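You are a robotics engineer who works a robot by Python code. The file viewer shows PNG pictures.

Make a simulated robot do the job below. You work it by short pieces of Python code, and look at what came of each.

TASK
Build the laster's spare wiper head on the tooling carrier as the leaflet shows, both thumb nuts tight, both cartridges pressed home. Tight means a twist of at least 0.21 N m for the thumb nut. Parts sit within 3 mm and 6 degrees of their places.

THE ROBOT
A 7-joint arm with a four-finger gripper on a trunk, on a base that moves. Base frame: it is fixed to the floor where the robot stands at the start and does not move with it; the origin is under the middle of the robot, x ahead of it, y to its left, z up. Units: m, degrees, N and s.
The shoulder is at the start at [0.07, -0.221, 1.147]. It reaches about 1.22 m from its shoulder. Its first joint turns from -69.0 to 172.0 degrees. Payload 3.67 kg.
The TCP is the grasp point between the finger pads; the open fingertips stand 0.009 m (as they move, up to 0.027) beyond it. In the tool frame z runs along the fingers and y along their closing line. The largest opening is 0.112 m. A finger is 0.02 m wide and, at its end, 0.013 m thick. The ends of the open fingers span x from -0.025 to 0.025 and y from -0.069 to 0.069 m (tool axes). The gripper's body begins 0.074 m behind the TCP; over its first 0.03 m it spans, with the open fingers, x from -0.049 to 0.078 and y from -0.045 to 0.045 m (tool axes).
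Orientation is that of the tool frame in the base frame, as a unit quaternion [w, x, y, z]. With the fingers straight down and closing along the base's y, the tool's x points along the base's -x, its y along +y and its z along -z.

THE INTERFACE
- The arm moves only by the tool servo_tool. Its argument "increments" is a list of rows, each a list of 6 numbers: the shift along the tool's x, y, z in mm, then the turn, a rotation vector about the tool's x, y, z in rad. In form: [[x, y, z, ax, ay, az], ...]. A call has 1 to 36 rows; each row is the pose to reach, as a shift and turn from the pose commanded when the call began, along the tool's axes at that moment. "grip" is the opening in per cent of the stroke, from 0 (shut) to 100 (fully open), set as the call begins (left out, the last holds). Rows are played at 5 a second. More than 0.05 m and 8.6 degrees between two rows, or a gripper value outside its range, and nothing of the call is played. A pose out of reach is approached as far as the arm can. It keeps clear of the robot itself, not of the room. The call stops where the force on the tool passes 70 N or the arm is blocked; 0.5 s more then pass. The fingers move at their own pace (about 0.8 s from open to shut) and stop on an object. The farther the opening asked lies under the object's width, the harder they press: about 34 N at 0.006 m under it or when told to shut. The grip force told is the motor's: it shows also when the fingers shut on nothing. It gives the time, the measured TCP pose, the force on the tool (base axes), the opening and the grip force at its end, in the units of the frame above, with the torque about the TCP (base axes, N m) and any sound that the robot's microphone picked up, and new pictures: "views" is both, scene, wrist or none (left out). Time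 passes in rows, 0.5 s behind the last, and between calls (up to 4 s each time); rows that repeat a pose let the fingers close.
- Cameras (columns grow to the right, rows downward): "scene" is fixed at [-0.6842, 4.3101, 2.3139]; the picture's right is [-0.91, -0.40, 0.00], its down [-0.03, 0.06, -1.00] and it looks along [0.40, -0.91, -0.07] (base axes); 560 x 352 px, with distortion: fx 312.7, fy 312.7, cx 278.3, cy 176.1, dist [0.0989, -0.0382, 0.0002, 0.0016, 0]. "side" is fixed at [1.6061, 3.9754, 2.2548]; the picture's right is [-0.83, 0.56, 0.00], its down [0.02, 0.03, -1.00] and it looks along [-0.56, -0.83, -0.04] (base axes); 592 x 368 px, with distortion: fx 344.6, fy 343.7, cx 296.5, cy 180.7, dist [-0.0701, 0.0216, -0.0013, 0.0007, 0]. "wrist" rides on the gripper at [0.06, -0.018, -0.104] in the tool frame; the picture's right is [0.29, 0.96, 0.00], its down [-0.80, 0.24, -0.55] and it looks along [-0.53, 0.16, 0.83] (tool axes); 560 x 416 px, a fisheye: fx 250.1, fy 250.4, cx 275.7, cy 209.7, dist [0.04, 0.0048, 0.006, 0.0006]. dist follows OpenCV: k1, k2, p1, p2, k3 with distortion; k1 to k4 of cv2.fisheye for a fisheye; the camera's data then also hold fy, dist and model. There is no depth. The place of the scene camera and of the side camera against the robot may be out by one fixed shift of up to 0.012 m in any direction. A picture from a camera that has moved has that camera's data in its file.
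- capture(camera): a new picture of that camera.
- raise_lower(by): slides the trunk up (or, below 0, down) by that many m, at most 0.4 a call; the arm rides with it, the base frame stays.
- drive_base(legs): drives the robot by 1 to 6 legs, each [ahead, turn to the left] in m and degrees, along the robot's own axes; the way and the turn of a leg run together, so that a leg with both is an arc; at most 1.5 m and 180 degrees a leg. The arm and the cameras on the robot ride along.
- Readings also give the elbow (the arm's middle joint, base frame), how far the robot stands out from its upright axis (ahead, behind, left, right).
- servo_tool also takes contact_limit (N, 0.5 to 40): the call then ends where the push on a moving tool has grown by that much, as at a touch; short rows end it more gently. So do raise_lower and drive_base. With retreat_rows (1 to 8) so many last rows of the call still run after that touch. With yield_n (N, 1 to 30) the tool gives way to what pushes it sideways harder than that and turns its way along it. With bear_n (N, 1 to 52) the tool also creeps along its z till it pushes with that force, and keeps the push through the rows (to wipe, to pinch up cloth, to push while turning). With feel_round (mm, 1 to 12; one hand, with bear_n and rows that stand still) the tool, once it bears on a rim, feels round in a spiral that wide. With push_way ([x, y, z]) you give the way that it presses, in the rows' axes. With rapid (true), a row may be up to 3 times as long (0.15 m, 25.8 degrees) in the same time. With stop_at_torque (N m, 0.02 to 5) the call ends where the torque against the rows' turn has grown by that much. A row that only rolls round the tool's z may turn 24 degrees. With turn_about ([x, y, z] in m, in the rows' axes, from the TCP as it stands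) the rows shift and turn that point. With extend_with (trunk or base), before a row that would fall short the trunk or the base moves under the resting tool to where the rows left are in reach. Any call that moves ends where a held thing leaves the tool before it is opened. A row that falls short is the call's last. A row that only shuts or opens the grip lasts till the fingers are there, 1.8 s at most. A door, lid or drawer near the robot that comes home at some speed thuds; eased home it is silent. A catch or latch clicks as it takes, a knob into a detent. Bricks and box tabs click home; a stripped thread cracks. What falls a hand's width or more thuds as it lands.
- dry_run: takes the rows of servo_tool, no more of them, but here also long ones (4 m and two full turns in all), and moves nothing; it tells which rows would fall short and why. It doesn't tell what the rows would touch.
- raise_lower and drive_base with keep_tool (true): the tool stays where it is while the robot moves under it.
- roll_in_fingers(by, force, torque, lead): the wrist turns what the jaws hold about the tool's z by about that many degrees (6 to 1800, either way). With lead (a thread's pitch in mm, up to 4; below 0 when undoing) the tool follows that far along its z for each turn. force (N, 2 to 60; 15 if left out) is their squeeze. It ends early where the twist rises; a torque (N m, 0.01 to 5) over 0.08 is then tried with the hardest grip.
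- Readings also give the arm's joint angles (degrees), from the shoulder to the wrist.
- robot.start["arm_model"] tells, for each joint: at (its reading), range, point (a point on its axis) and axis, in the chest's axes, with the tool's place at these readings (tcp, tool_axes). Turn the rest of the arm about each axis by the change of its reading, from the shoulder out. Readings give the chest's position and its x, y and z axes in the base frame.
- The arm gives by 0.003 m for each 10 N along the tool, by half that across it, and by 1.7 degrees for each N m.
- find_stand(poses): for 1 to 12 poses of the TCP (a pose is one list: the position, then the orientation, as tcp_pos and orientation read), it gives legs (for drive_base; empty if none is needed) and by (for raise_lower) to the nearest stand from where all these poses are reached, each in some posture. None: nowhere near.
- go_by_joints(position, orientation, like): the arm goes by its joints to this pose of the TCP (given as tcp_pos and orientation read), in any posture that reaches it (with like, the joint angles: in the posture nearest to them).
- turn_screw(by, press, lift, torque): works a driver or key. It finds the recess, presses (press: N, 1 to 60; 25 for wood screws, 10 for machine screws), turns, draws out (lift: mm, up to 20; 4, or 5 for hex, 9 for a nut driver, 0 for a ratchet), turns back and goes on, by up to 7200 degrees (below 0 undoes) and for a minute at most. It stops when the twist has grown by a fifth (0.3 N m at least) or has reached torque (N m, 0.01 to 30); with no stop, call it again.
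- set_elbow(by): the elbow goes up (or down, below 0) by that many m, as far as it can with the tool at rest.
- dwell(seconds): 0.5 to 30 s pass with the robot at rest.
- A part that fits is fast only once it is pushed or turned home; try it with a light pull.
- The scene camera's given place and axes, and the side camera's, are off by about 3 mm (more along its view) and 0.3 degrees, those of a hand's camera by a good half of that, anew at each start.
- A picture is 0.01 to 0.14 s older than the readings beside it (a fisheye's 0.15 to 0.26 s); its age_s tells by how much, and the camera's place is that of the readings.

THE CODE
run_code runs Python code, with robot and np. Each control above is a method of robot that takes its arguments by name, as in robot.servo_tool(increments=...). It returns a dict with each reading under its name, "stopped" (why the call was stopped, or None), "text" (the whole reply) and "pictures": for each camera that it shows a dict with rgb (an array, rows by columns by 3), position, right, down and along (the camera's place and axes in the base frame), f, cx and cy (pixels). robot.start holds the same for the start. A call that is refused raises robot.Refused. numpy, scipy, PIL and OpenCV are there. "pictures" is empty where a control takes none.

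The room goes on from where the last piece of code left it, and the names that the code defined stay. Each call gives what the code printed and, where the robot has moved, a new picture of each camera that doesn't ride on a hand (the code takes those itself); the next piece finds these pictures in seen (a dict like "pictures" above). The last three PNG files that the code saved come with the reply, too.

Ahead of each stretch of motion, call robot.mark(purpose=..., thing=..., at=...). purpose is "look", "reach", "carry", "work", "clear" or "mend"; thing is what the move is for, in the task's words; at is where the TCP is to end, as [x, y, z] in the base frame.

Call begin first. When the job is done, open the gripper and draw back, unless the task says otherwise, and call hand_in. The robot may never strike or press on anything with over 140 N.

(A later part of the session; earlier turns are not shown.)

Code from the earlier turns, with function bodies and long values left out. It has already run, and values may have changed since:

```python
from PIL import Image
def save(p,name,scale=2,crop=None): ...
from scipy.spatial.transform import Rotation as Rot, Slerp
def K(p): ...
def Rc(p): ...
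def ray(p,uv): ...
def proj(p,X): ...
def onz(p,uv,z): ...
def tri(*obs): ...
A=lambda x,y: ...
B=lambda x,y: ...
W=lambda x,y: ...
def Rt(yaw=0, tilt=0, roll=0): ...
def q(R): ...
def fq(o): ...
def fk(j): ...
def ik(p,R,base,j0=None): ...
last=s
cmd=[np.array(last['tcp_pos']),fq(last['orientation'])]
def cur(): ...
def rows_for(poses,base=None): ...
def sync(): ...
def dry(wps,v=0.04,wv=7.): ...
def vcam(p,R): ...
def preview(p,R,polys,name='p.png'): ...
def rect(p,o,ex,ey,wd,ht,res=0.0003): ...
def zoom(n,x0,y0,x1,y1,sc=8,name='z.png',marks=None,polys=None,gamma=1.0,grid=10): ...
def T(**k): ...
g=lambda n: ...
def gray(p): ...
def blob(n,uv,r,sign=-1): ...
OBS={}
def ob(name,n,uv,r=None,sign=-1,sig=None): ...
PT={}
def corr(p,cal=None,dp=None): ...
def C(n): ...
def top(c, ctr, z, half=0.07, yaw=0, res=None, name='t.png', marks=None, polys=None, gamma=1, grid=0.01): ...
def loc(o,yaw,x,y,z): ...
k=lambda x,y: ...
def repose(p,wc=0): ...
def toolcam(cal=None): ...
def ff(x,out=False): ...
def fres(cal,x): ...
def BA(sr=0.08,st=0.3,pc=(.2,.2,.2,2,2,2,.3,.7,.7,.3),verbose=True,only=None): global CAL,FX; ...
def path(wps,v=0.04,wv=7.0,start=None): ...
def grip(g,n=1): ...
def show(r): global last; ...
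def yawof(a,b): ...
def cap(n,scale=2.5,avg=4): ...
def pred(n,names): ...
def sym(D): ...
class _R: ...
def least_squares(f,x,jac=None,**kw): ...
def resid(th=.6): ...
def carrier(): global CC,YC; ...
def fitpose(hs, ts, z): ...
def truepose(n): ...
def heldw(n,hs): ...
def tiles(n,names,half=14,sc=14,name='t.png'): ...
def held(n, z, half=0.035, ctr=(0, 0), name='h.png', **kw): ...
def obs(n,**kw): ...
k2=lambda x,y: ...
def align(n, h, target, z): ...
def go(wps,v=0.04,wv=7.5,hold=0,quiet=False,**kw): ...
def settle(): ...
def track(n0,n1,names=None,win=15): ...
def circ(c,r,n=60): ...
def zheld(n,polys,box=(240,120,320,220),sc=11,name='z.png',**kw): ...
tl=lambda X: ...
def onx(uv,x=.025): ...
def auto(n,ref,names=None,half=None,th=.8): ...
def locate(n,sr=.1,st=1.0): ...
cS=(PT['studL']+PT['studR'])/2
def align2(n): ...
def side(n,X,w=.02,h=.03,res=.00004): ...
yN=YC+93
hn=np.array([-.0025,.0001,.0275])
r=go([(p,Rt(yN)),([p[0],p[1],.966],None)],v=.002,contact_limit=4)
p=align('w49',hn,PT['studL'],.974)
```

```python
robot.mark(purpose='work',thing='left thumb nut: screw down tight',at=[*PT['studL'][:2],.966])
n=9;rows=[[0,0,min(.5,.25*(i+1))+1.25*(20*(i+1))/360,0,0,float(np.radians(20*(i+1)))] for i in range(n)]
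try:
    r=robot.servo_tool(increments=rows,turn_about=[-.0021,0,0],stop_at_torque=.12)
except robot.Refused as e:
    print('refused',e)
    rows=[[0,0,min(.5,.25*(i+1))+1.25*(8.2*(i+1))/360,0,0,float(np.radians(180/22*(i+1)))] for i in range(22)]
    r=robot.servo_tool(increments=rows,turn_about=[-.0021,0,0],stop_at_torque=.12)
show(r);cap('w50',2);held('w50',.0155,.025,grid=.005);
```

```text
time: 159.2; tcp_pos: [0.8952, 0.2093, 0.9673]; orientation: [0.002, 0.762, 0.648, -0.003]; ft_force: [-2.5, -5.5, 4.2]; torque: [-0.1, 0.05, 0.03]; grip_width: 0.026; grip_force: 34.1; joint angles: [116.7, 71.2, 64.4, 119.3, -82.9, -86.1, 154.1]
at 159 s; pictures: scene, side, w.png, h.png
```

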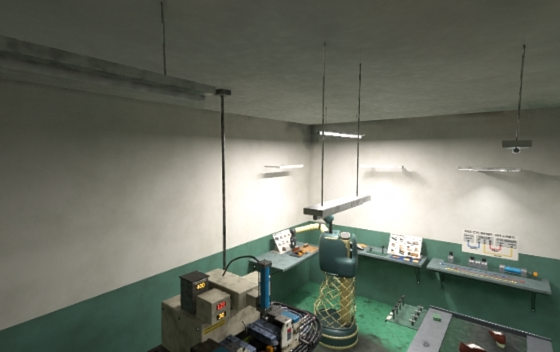

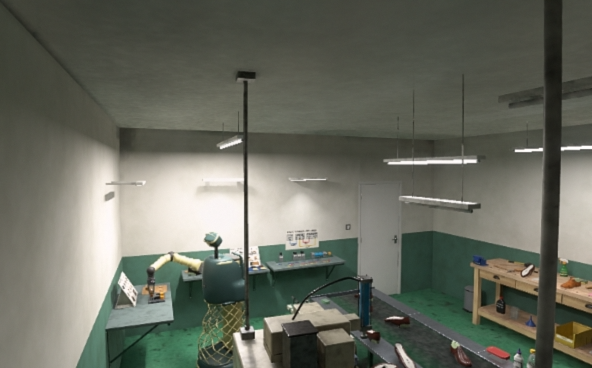

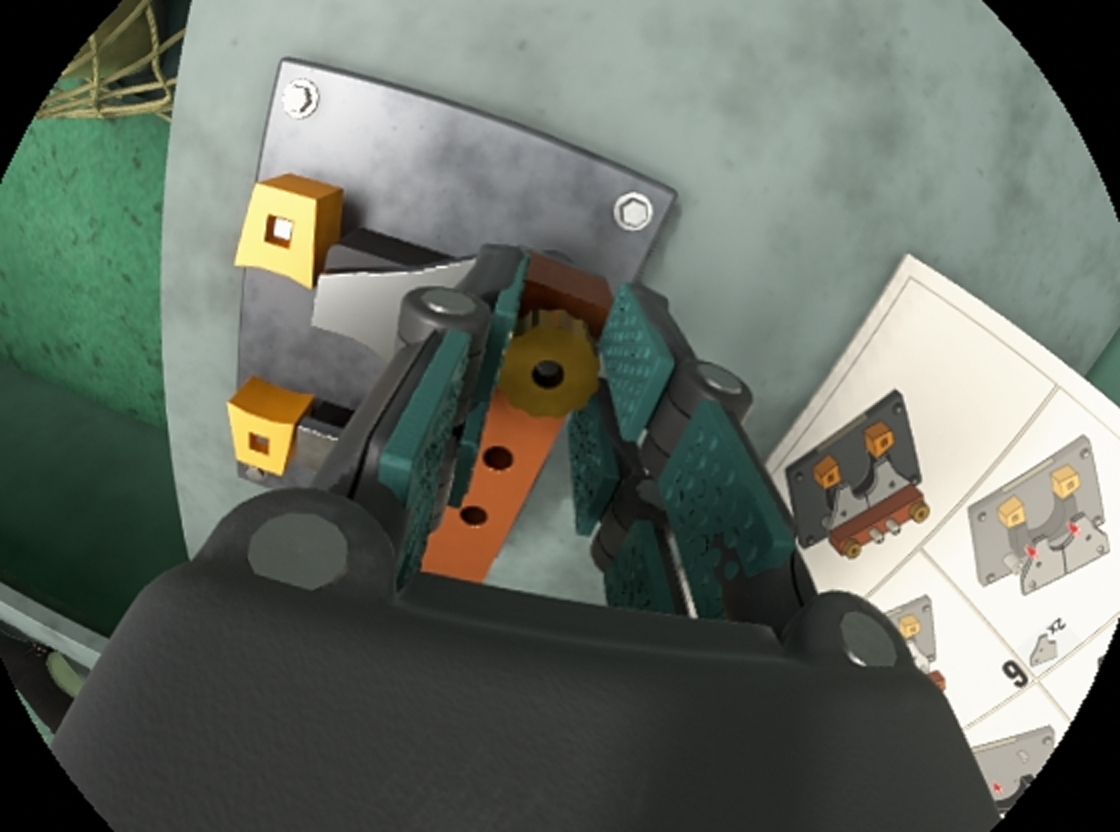

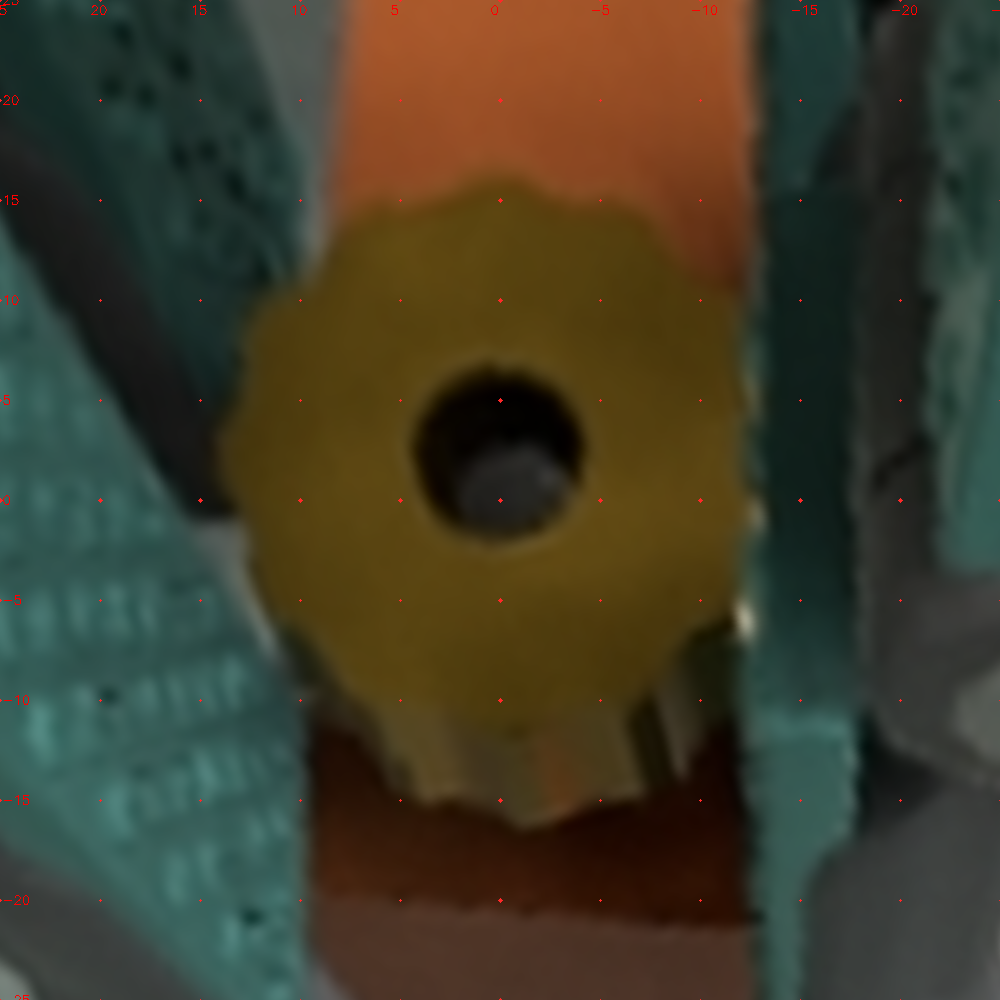

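```python
ax=cmd[0]+cmd[1].apply([-.0021,0,0]);cmd[1]=cmd[1]*Rot.from_euler('z',180,degrees=True);cmd[0]=ax-cmd[1].apply([-.0021,0,0])-[0,0,.0011];print(cmd[0])
grip(33)
def spin(deg,target=None,step=23,**kw):
    n=int(np.ceil(abs(deg)/step));d=np.zeros(3) if target is None else cmd[1].inv().apply(np.array(target)-cmd[0])*1000
    rows=[[*map(float,d*(i+1)/n),0,0,float(np.radians(deg*(i+1)/n))] for i in range(n)]
    r=robot.servo_tool(increments=rows,**kw);show(r)
    if r['stopped']: sync()
    else:
        cmd[0]=cmd[0]+cmd[1].apply(d)/1000;cmd[1]=cmd[1]*Rot.from_euler('z',deg,degrees=True)
    return r
spin(-180,[.8945,.2077,.971]);settle()
cap('w51',2);auto('w51','w49',['washFR','postR','leafBL','pinR','postL']);auto('w51','w49',['boreL','boreR'],half=.008);locate('w51');print(truepose('w51')[0]-PT['studL'])
held('w51',.0185,.025,grid=.005);
```

```text
[0.8951 0.2104 0.9679]
time: 160.7; tcp_pos: [0.8957, 0.2087, 0.9692]; orientation: [0.0, 0.764, 0.646, -0.001]; ft_force: [-0.9, -0.3, -0.3]; mean force: [-0.06, -0.52, -0.71]; torque: [0.04, 0.0, 0.0]; grip_width: 0.037; grip_force: 0.0; joint angles: [116.8, 71.2, 64.4, 119.4, -82.8, -86.1, 154.4]
time: 162.7; tcp_pos: [0.8935, 0.2082, 0.9712]; orientation: [0.0, -0.648, 0.761, 0.002]; ft_force: [0.2, 0.0, 0.3]; torque: [0.04, 0.02, 0.02]; grip_width: 0.037; grip_force: 0.1; joint angles: [114.5, 71.8, 67.3, 119.2, -83.0, -87.0, -26.2]
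time: 163.2; tcp_pos: [0.894, 0.2082, 0.9714]; orientation: [-0.001, -0.646, 0.763, 0.002]; ft_force: [-0.1, -0.7, 0.0]; mean force: [0.1, 0.0, 0.13]; torque: [-0.02, 0.01, 0.01]; grip_width: 0.037; grip_force: 0.0; joint angles: [114.5, 71.8, 67.3, 119.2, -83.0, -87.0, -26.0]
washFR 0.97 [-2.9  0.8] | postR 0.99 [-2.6  1. ] | leafBL 0.99 [-1.1  0.1] | pinR 0.96 [-2.1  0.7] | postL 0.99 [-2.   1.5] | 
boreL 0.99 [-1.6  1. ] | boreR 0.99 [-1.7  0.8] | 
w51 ['washFR', 'postR', 'leafBL', 'pinR', 'postL', 'boreL', 'boreR'] [ 0.05 -0.14  0.17  1.18 -0.9  -0.77] res px 0.55
[ 0.0006 -0.0006  0.022 ]
at 163 s; pictures: scene, side, w.png, h.png
```

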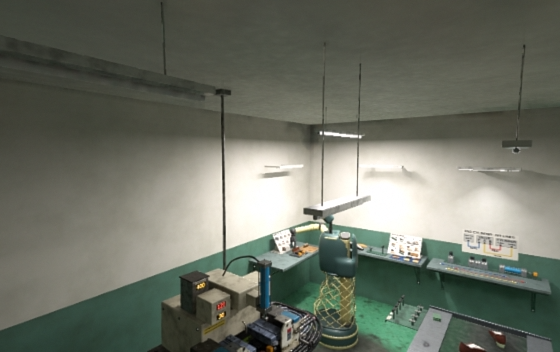

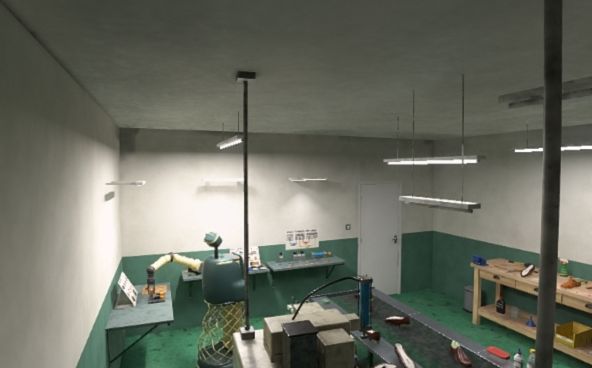

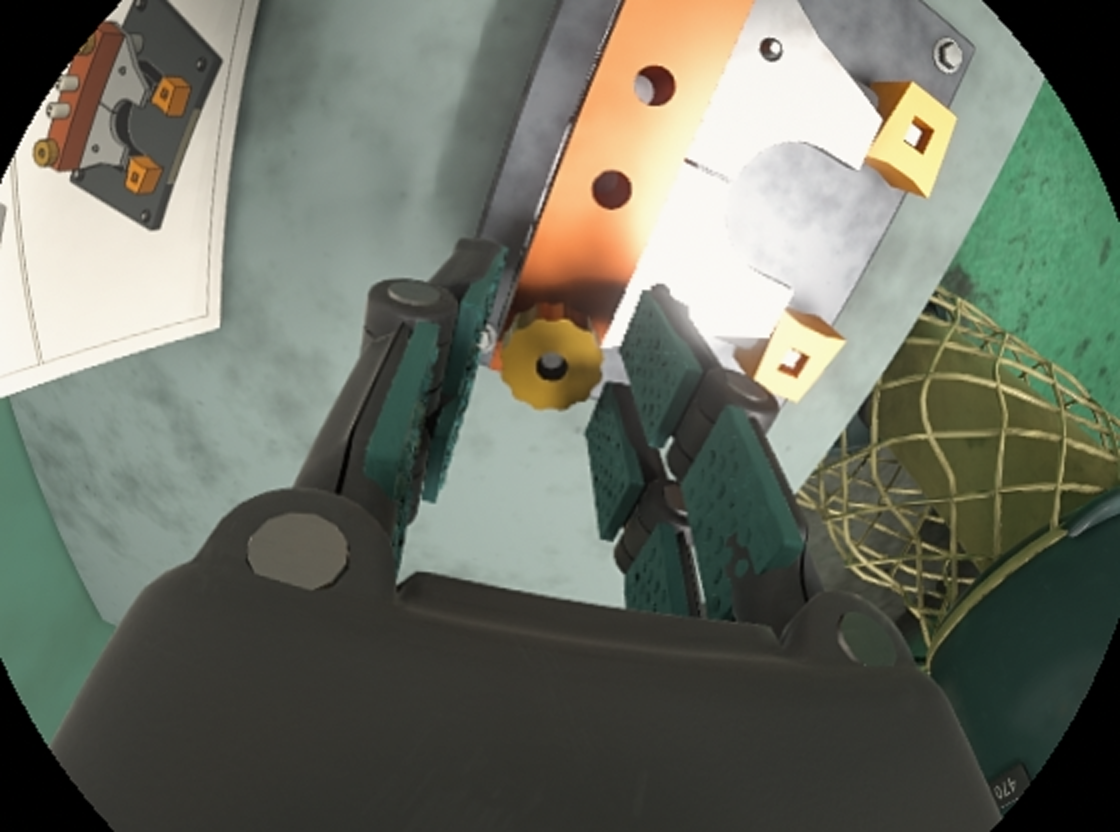

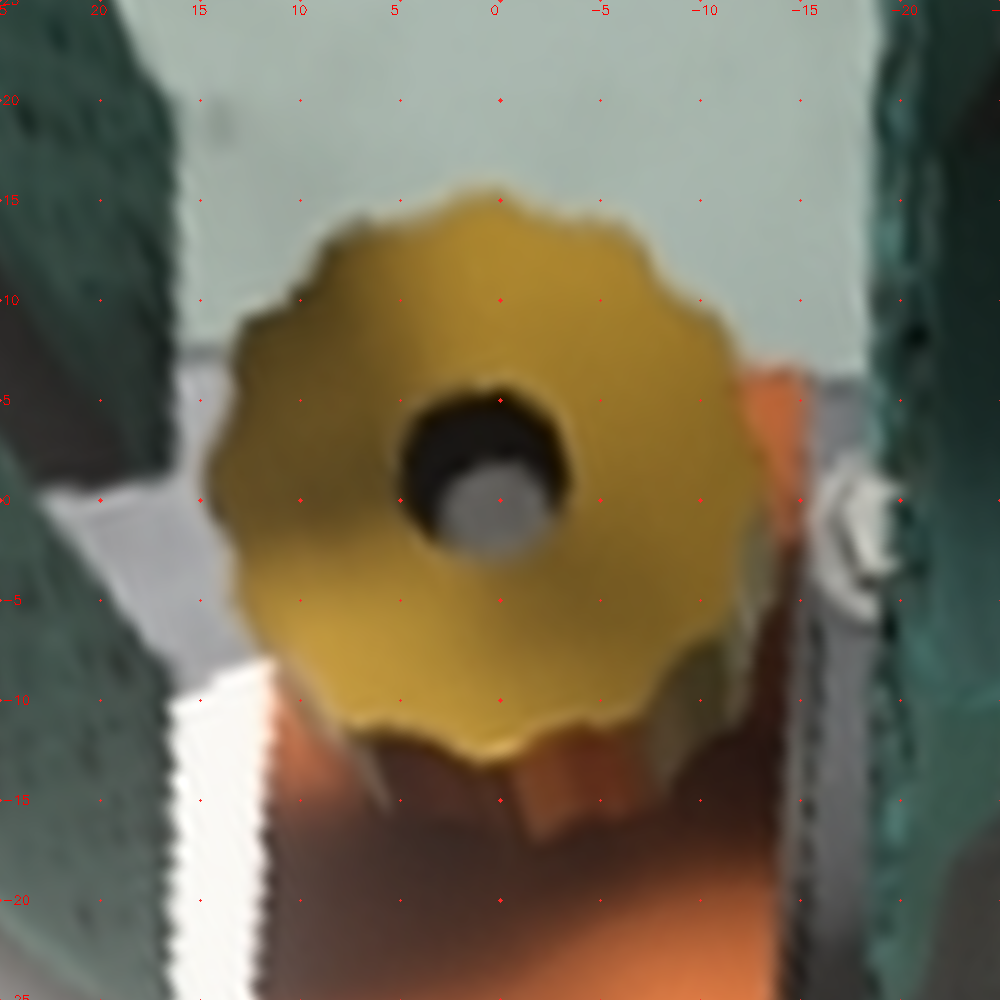

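```python
go([(cmd[0]+[-.0005,.0007,0],None)],grip=28)
r=robot.roll_in_fingers(by=720,force=15,torque=.3,lead=1.25);show(r)
cap('w52',2);held('w52',.0178,.025,grid=.005);
```

```text
time: 163.8; tcp_pos: [0.8939, 0.2087, 0.9714]; orientation: [-0.001, -0.646, 0.763, 0.002]; ft_force: [0.9, 0.4, 0.6]; torque: [-0.01, -0.02, -0.01]; grip_width: 0.0317; grip_force: 0.0; joint angles: [114.5, 71.8, 67.3, 119.2, -83.0, -87.0, -26.0]
err mm [-0.1  0.3  0.4] deg [ 0.1   0.24 -0.15]
time: 195.1; tcp_pos: [0.8949, 0.2072, 0.9679]; orientation: [-0.003, -0.641, 0.768, -0.001]; ft_force: [-0.2, 0.8, 0.6]; mean force: [-0.49, 0.77, 0.14]; torque: [-0.04, 0.01, 0.01]; grip_width: 0.0382; grip_force: 0.1; joint angles: [151.6, 49.7, 14.8, 119.3, -65.4, -58.4, -33.1]; fingers rolled: 720.0; strokes: 6
at 195 s; pictures: scene, side, w.png, h.png
```

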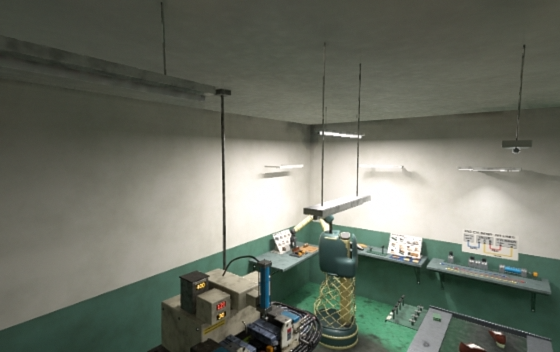

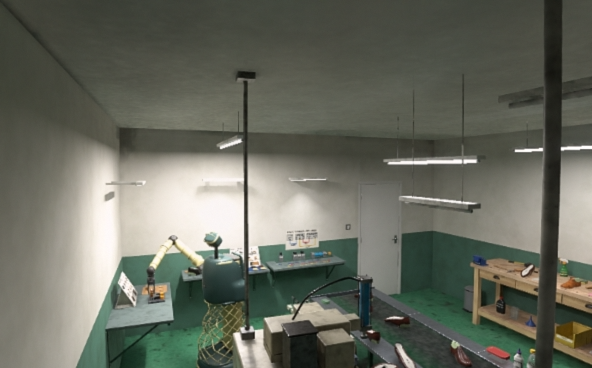

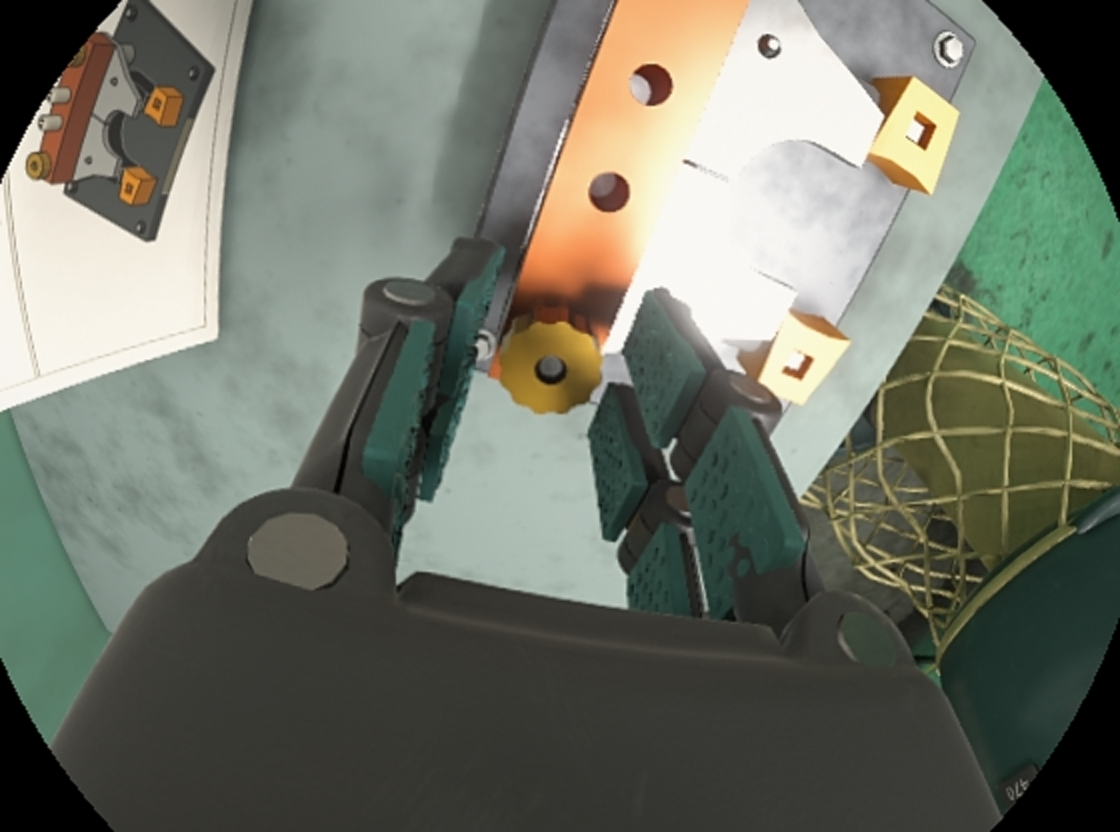

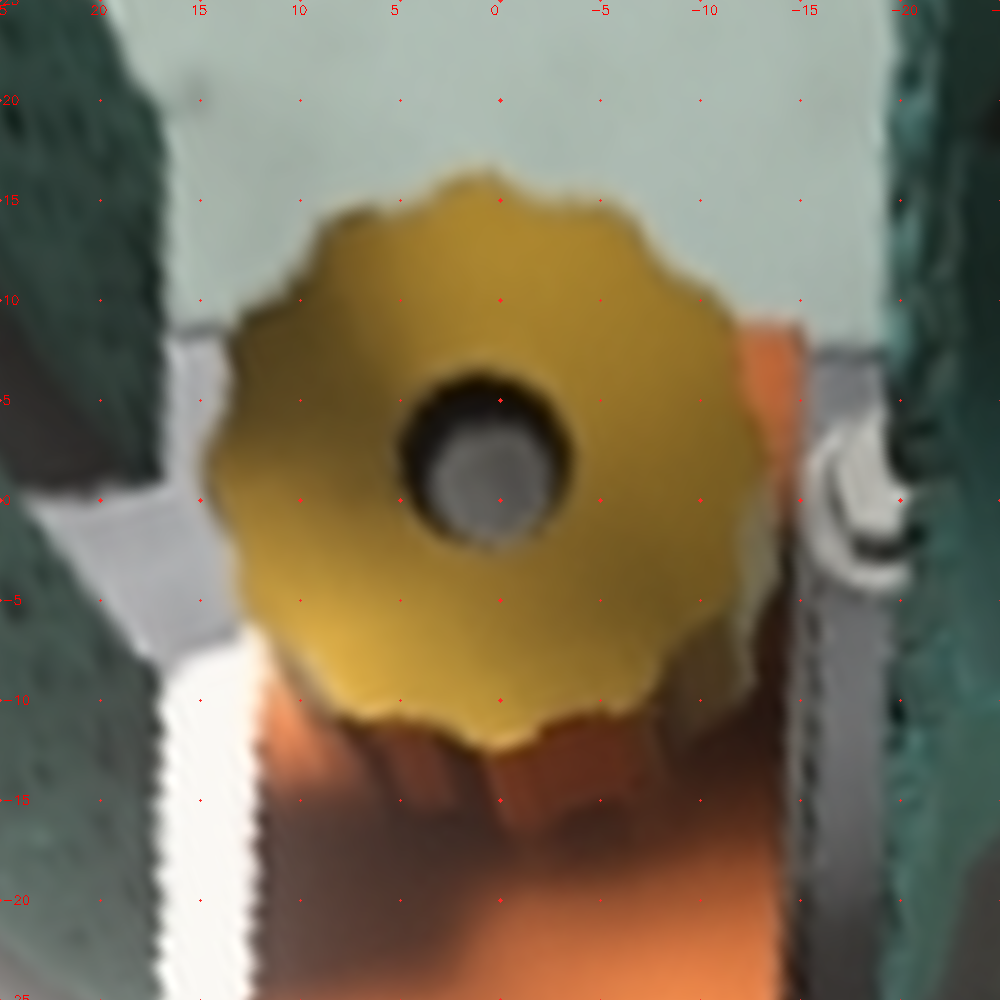

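```python
auto('w52','w49',['washFR','postR','leafBL','pinR','postL']);auto('w52','w49',['boreL','boreR'],half=.008);locate('w52');d=truepose('w52')[0]-PT['studL'];print(d)
sync()
go([(cmd[0]+[-d[0],-d[1],.0012],None)],grip=28)
r=robot.roll_in_fingers(by=1800,force=15,torque=.3,lead=1.25);show(r)
cap('w53',2);held('w53',.0178,.025,grid=.005);
```

```text
washFR 0.96 [-1.2 -0.4] | postR 0.99 [-1.1 -0.1] | leafBL 1.0 [0.4 0.5] | pinR 0.97 [-0.5 -0.1] | postL 0.99 [-0.9  0.5] | 
boreL 0.97 [-0.4  0.4] | boreR 0.98 [-0.4  0. ] | 
w52 ['washFR', 'postR', 'leafBL', 'pinR', 'postL', 'boreL', 'boreR'] [ 0.03 -0.05 -0.01  0.08 -0.24 -0.96] res px 0.33
[ 0.0004 -0.0009  0.0183]
time: 195.9; tcp_pos: [0.8942, 0.2084, 0.9685]; orientation: [-0.004, -0.641, 0.768, -0.006]; ft_force: [-0.3, 0.4, -1.2]; torque: [-0.02, -0.01, 0.03]; grip_width: 0.0312; grip_force: 0.1; joint angles: [151.8, 49.3, 14.7, 119.5, -65.6, -58.3, -32.6]
err mm [-0.3  0.3 -0.6] deg [-0.51 -0.28  0.  ]
time: 207.3; tcp_pos: [0.8948, 0.2079, 0.9685]; orientation: [-0.002, 0.523, 0.852, -0.004]; ft_force: [0.3, -0.3, -0.2]; mean force: [-0.62, 0.43, 0.24]; torque: [0.03, 0.01, 0.0]; grip_width: 0.0385; grip_force: 0.0; joint angles: [153.4, 16.5, -9.4, 119.1, -19.3, -33.5, 72.5]; fingers rolled: 201.0; strokes: 3; stopped: the twist at the wrist rose to the torque asked for
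at 207 s; pictures: scene, side, w.png, h.png
```

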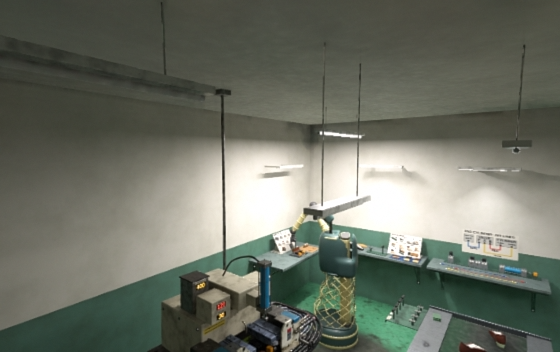

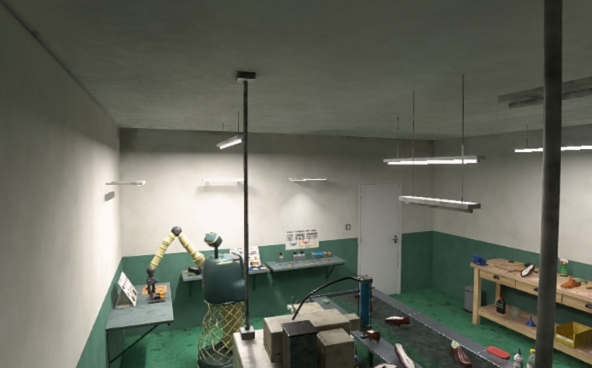

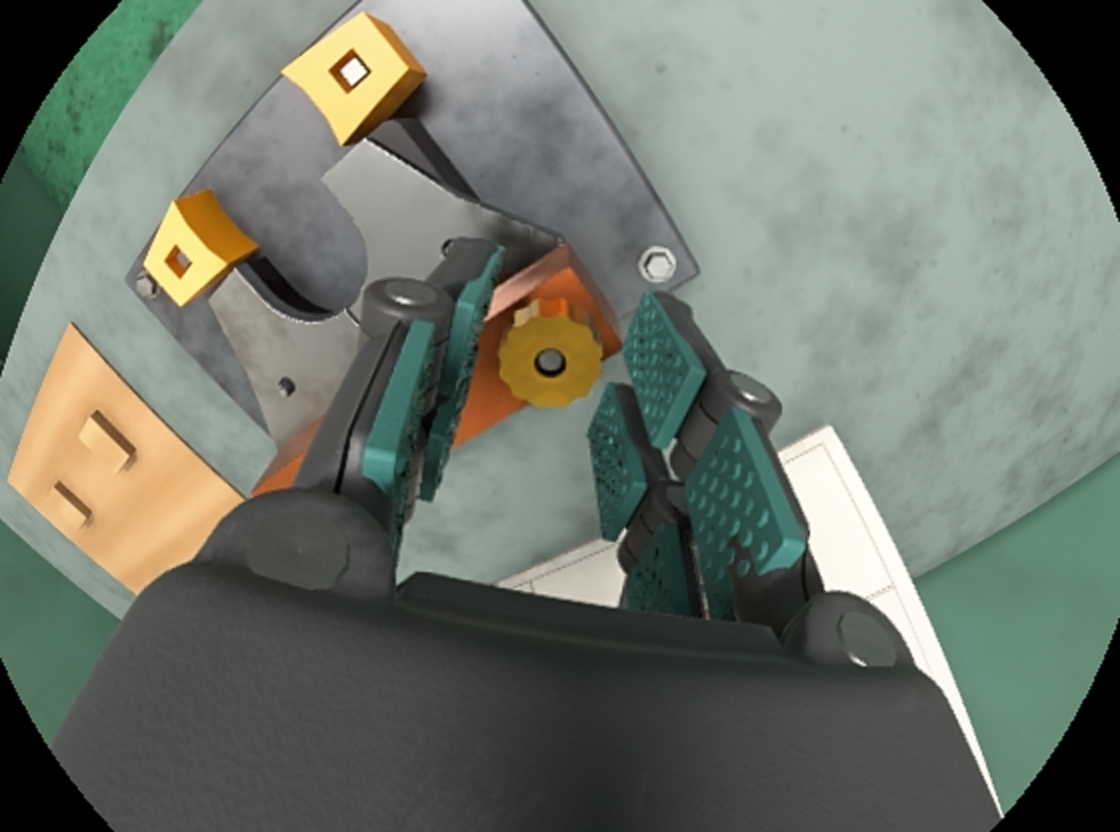

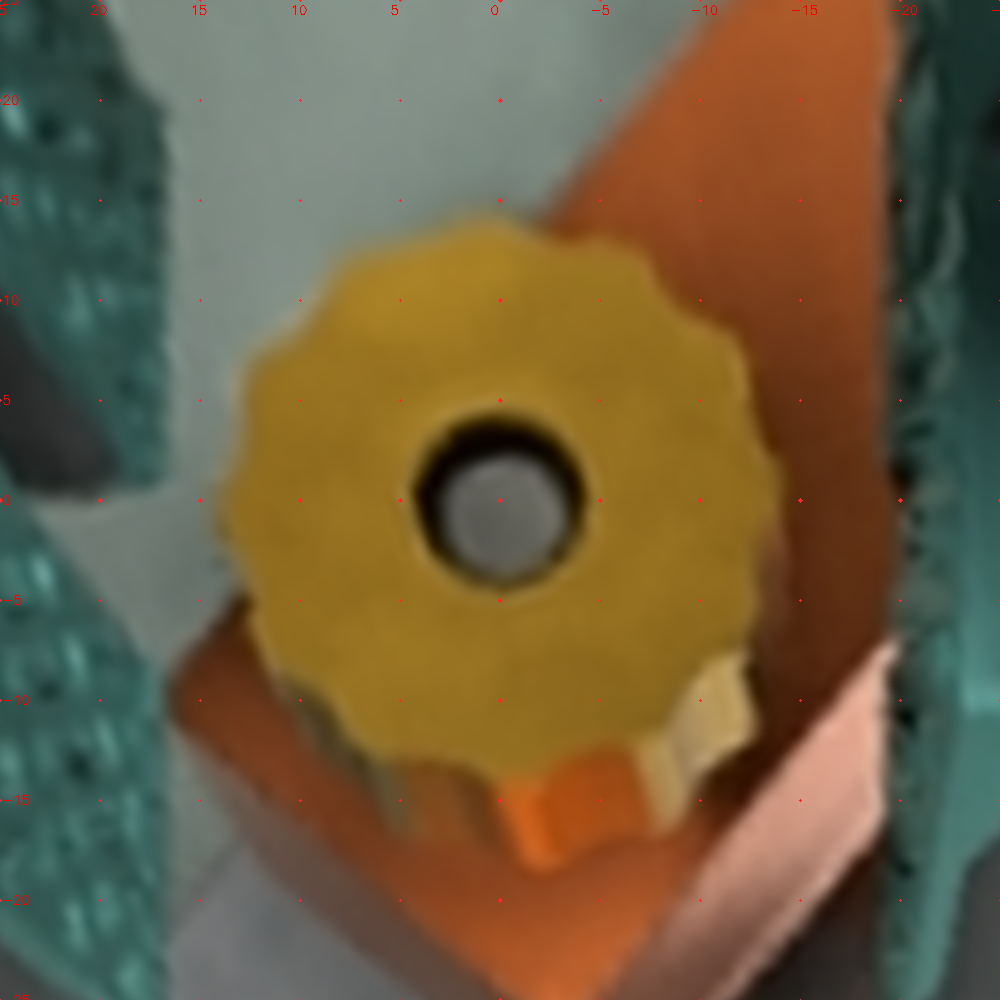

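```python
sync()
robot.mark(purpose='clear',thing='left thumb nut',at=[.8947,.208,1.005])
yN=YC-90;pN=loc(PT['nutR'],YC,0,.003,.883)
wp=[([cmd[0][0],cmd[0][1],.998],Rt(-63)),([.89,.17,1.01],Rt(-68)),([.875,.02,1.005],Rt(-85)),(pN+[.002,.02,.075],Rt(yN)),(pN+[0,0,.037],None)]
go(wp[:1])
robot.mark(purpose='reach',thing='second thumb nut',at=list(pN))
dry(wp[1:]);go(wp[1:]);show(robot.dwell(seconds=1));print(last['elbow'])
cap('w54',2.5);top('w54',PT['nutR'],.88,.06,YC,name='a.png');top('w54',PT['nutR'],.867,.03,YC,name='b.png',grid=.005);
```

```text
time: 208.5; tcp_pos: [0.895, 0.2073, 0.997]; orientation: [-0.001, 0.523, 0.852, -0.001]; ft_force: [0.1, -0.7, -0.4]; torque: [-0.01, 0.02, 0.02]; grip_width: 0.0385; grip_force: 0.0; joint angles: [156.3, 16.2, -9.5, 118.8, -18.5, -36.1, 71.8]
err mm [ 0.2 -0.6 -1. ] deg [-0.04  0.16 -0.09]
every row is in reach
time: 211.6; tcp_pos: [0.8677, -0.169, 0.9199]; orientation: [0.001, 0.779, 0.627, 0.0]; ft_force: [0.4, 0.2, 0.5]; torque: [0.0, -0.01, 0.05]; grip_width: 0.0385; grip_force: 0.0; joint angles: [154.0, 37.0, -36.8, 99.2, -15.9, -38.6, 74.2]
err mm [ 1.1  1.3 -0.1] deg [-0.09 -0.07 -0.  ]
time: 212.6; tcp_pos: [0.8676, -0.1694, 0.9194]; orientation: [0.001, 0.779, 0.627, 0.0]; ft_force: [-0.1, -0.7, 0.5]; mean force: [0.02, 0.08, -0.18]; torque: [0.01, 0.02, 0.04]; grip_width: 0.0385; grip_force: 0.1; joint angles: [154.0, 37.0, -36.8, 99.3, -15.9, -38.6, 74.2]
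[0.583, -0.009, 1.4957]
at 213 s; pictures: scene, side, w.png, a.png, b.png
```

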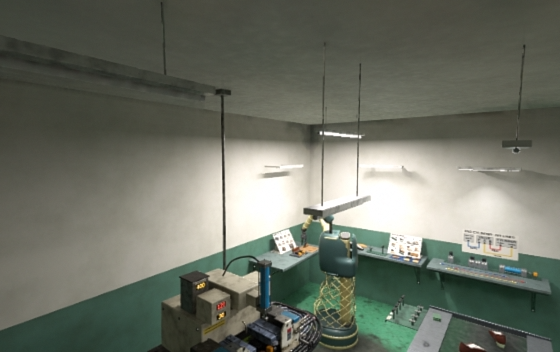

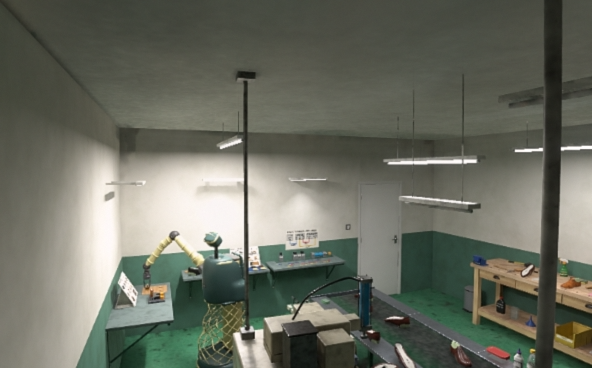

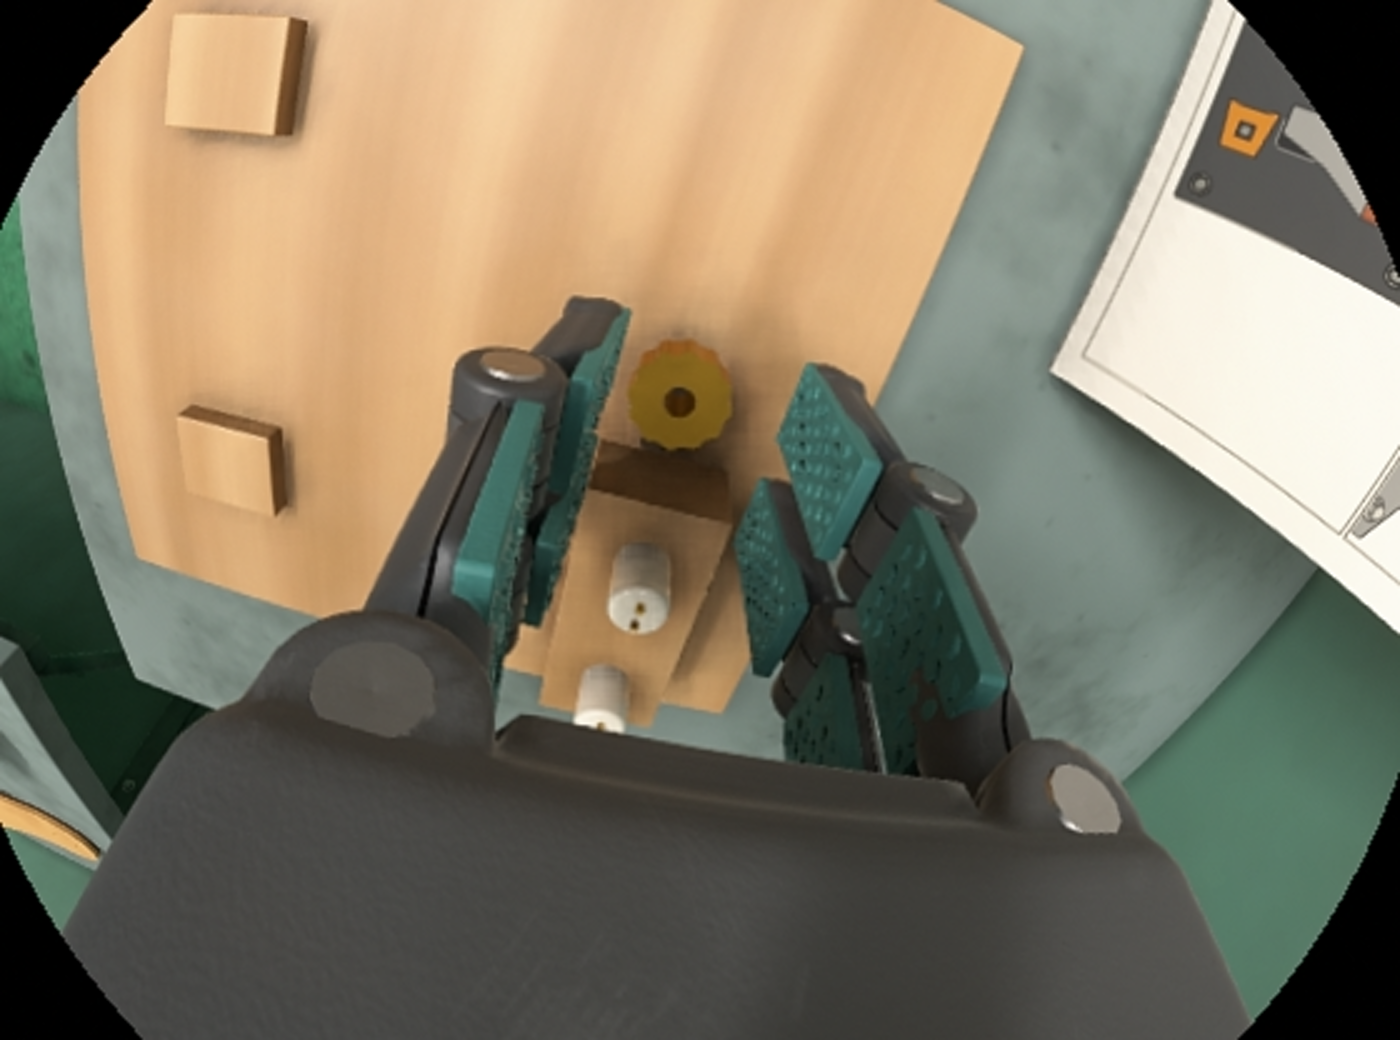

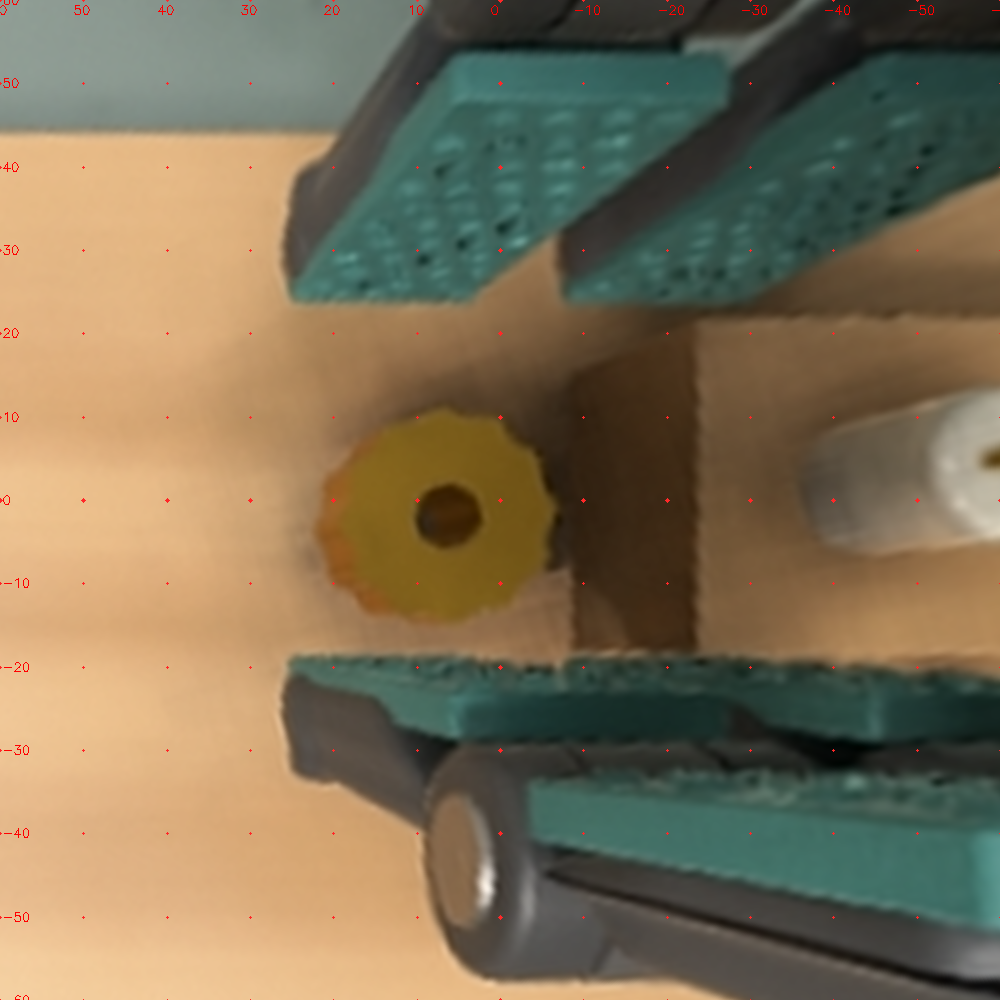

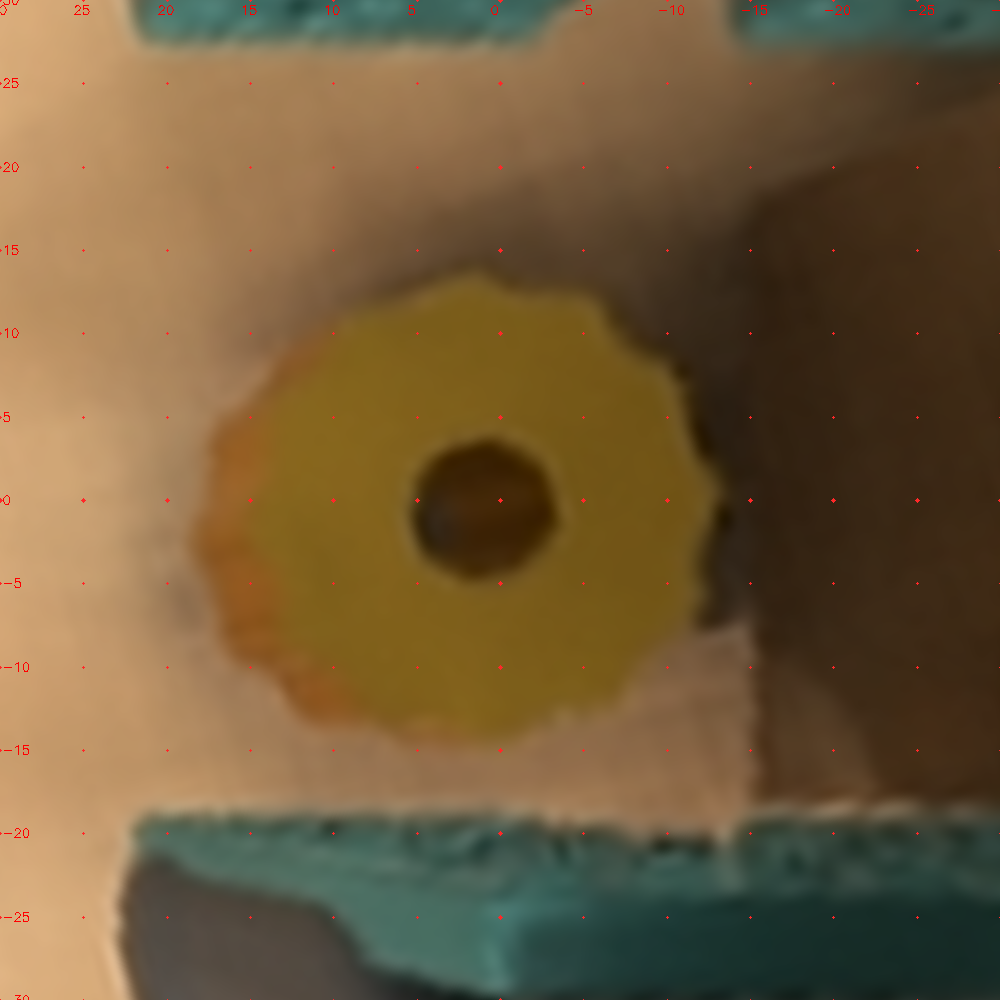

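```python
cmd[0]=cur()[0];p=loc(PT['nutR'],YC,-.0005,.0036,.8845)
r=go([(p+[0,0,.028],None),(p,None)],v=.005,contact_limit=5)
assert not r['stopped']
r=grip(0);assert .022<r['grip_width']<.03
cap('w55')
robot.mark(purpose='carry',thing='thumb nut onto the right stud',at=[*PT['studR'][:2],.97])
yN=YC;p=np.r_[PT['studR'][:2],.988]
go([(cmd[0]+[0,.001,.045],None),([.867,-.06,1.0],Rt(-60)),(p+[0,-.025,.02],Rt(yN-8)),(p,Rt(yN))],wv=8);settle()
cap('w56');held('w56',.017,.025,grid=.005);
```

```text
time: 214.8; tcp_pos: [0.8652, -0.1703, 0.8844]; orientation: [0.001, 0.779, 0.627, 0.0]; ft_force: [0.1, 0.2, 0.2]; torque: [-0.06, 0.0, -0.03]; grip_width: 0.0385; grip_force: 0.1; joint angles: [151.6, 38.7, -35.9, 99.5, -16.7, -35.8, 74.8]
err mm [-1.  -0.7 -0.1] deg [-0.09 -0.07 -0.  ]
time: 215.4; tcp_pos: [0.8649, -0.171, 0.8842]; orientation: [0.0, 0.779, 0.627, 0.001]; ft_force: [-0.2, 0.0, 0.4]; mean force: [-0.17, -0.2, 0.16]; torque: [0.0, 0.01, -0.01]; grip_width: 0.0265; grip_force: 33.8; joint angles: [151.6, 38.8, -35.8, 99.4, -16.6, -35.8, 74.7]
time: 218.7; tcp_pos: [0.8674, 0.0873, 0.9874]; orientation: [0.002, 0.108, 0.994, -0.001]; ft_force: [0.2, 0.3, -0.8]; torque: [0.02, -0.01, 0.02]; grip_width: 0.0265; grip_force: 34.3; joint angles: [164.2, 34.3, -14.6, 118.8, -42.5, -42.7, 29.3]
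err mm [-0.8  0.2 -0.6] deg [-0.14 -0.22 -0.06]
time: 219.2; tcp_pos: [0.8674, 0.0874, 0.9875]; orientation: [0.001, 0.109, 0.994, -0.001]; ft_force: [0.9, -1.6, -0.3]; mean force: [-0.03, -0.31, -0.03]; torque: [0.04, 0.0, -0.01]; grip_width: 0.0265; grip_force: 33.3; joint angles: [164.2, 34.3, -14.6, 118.8, -42.5, -42.7, 29.3]
at 219 s; pictures: scene, side, w.png, h.png
```

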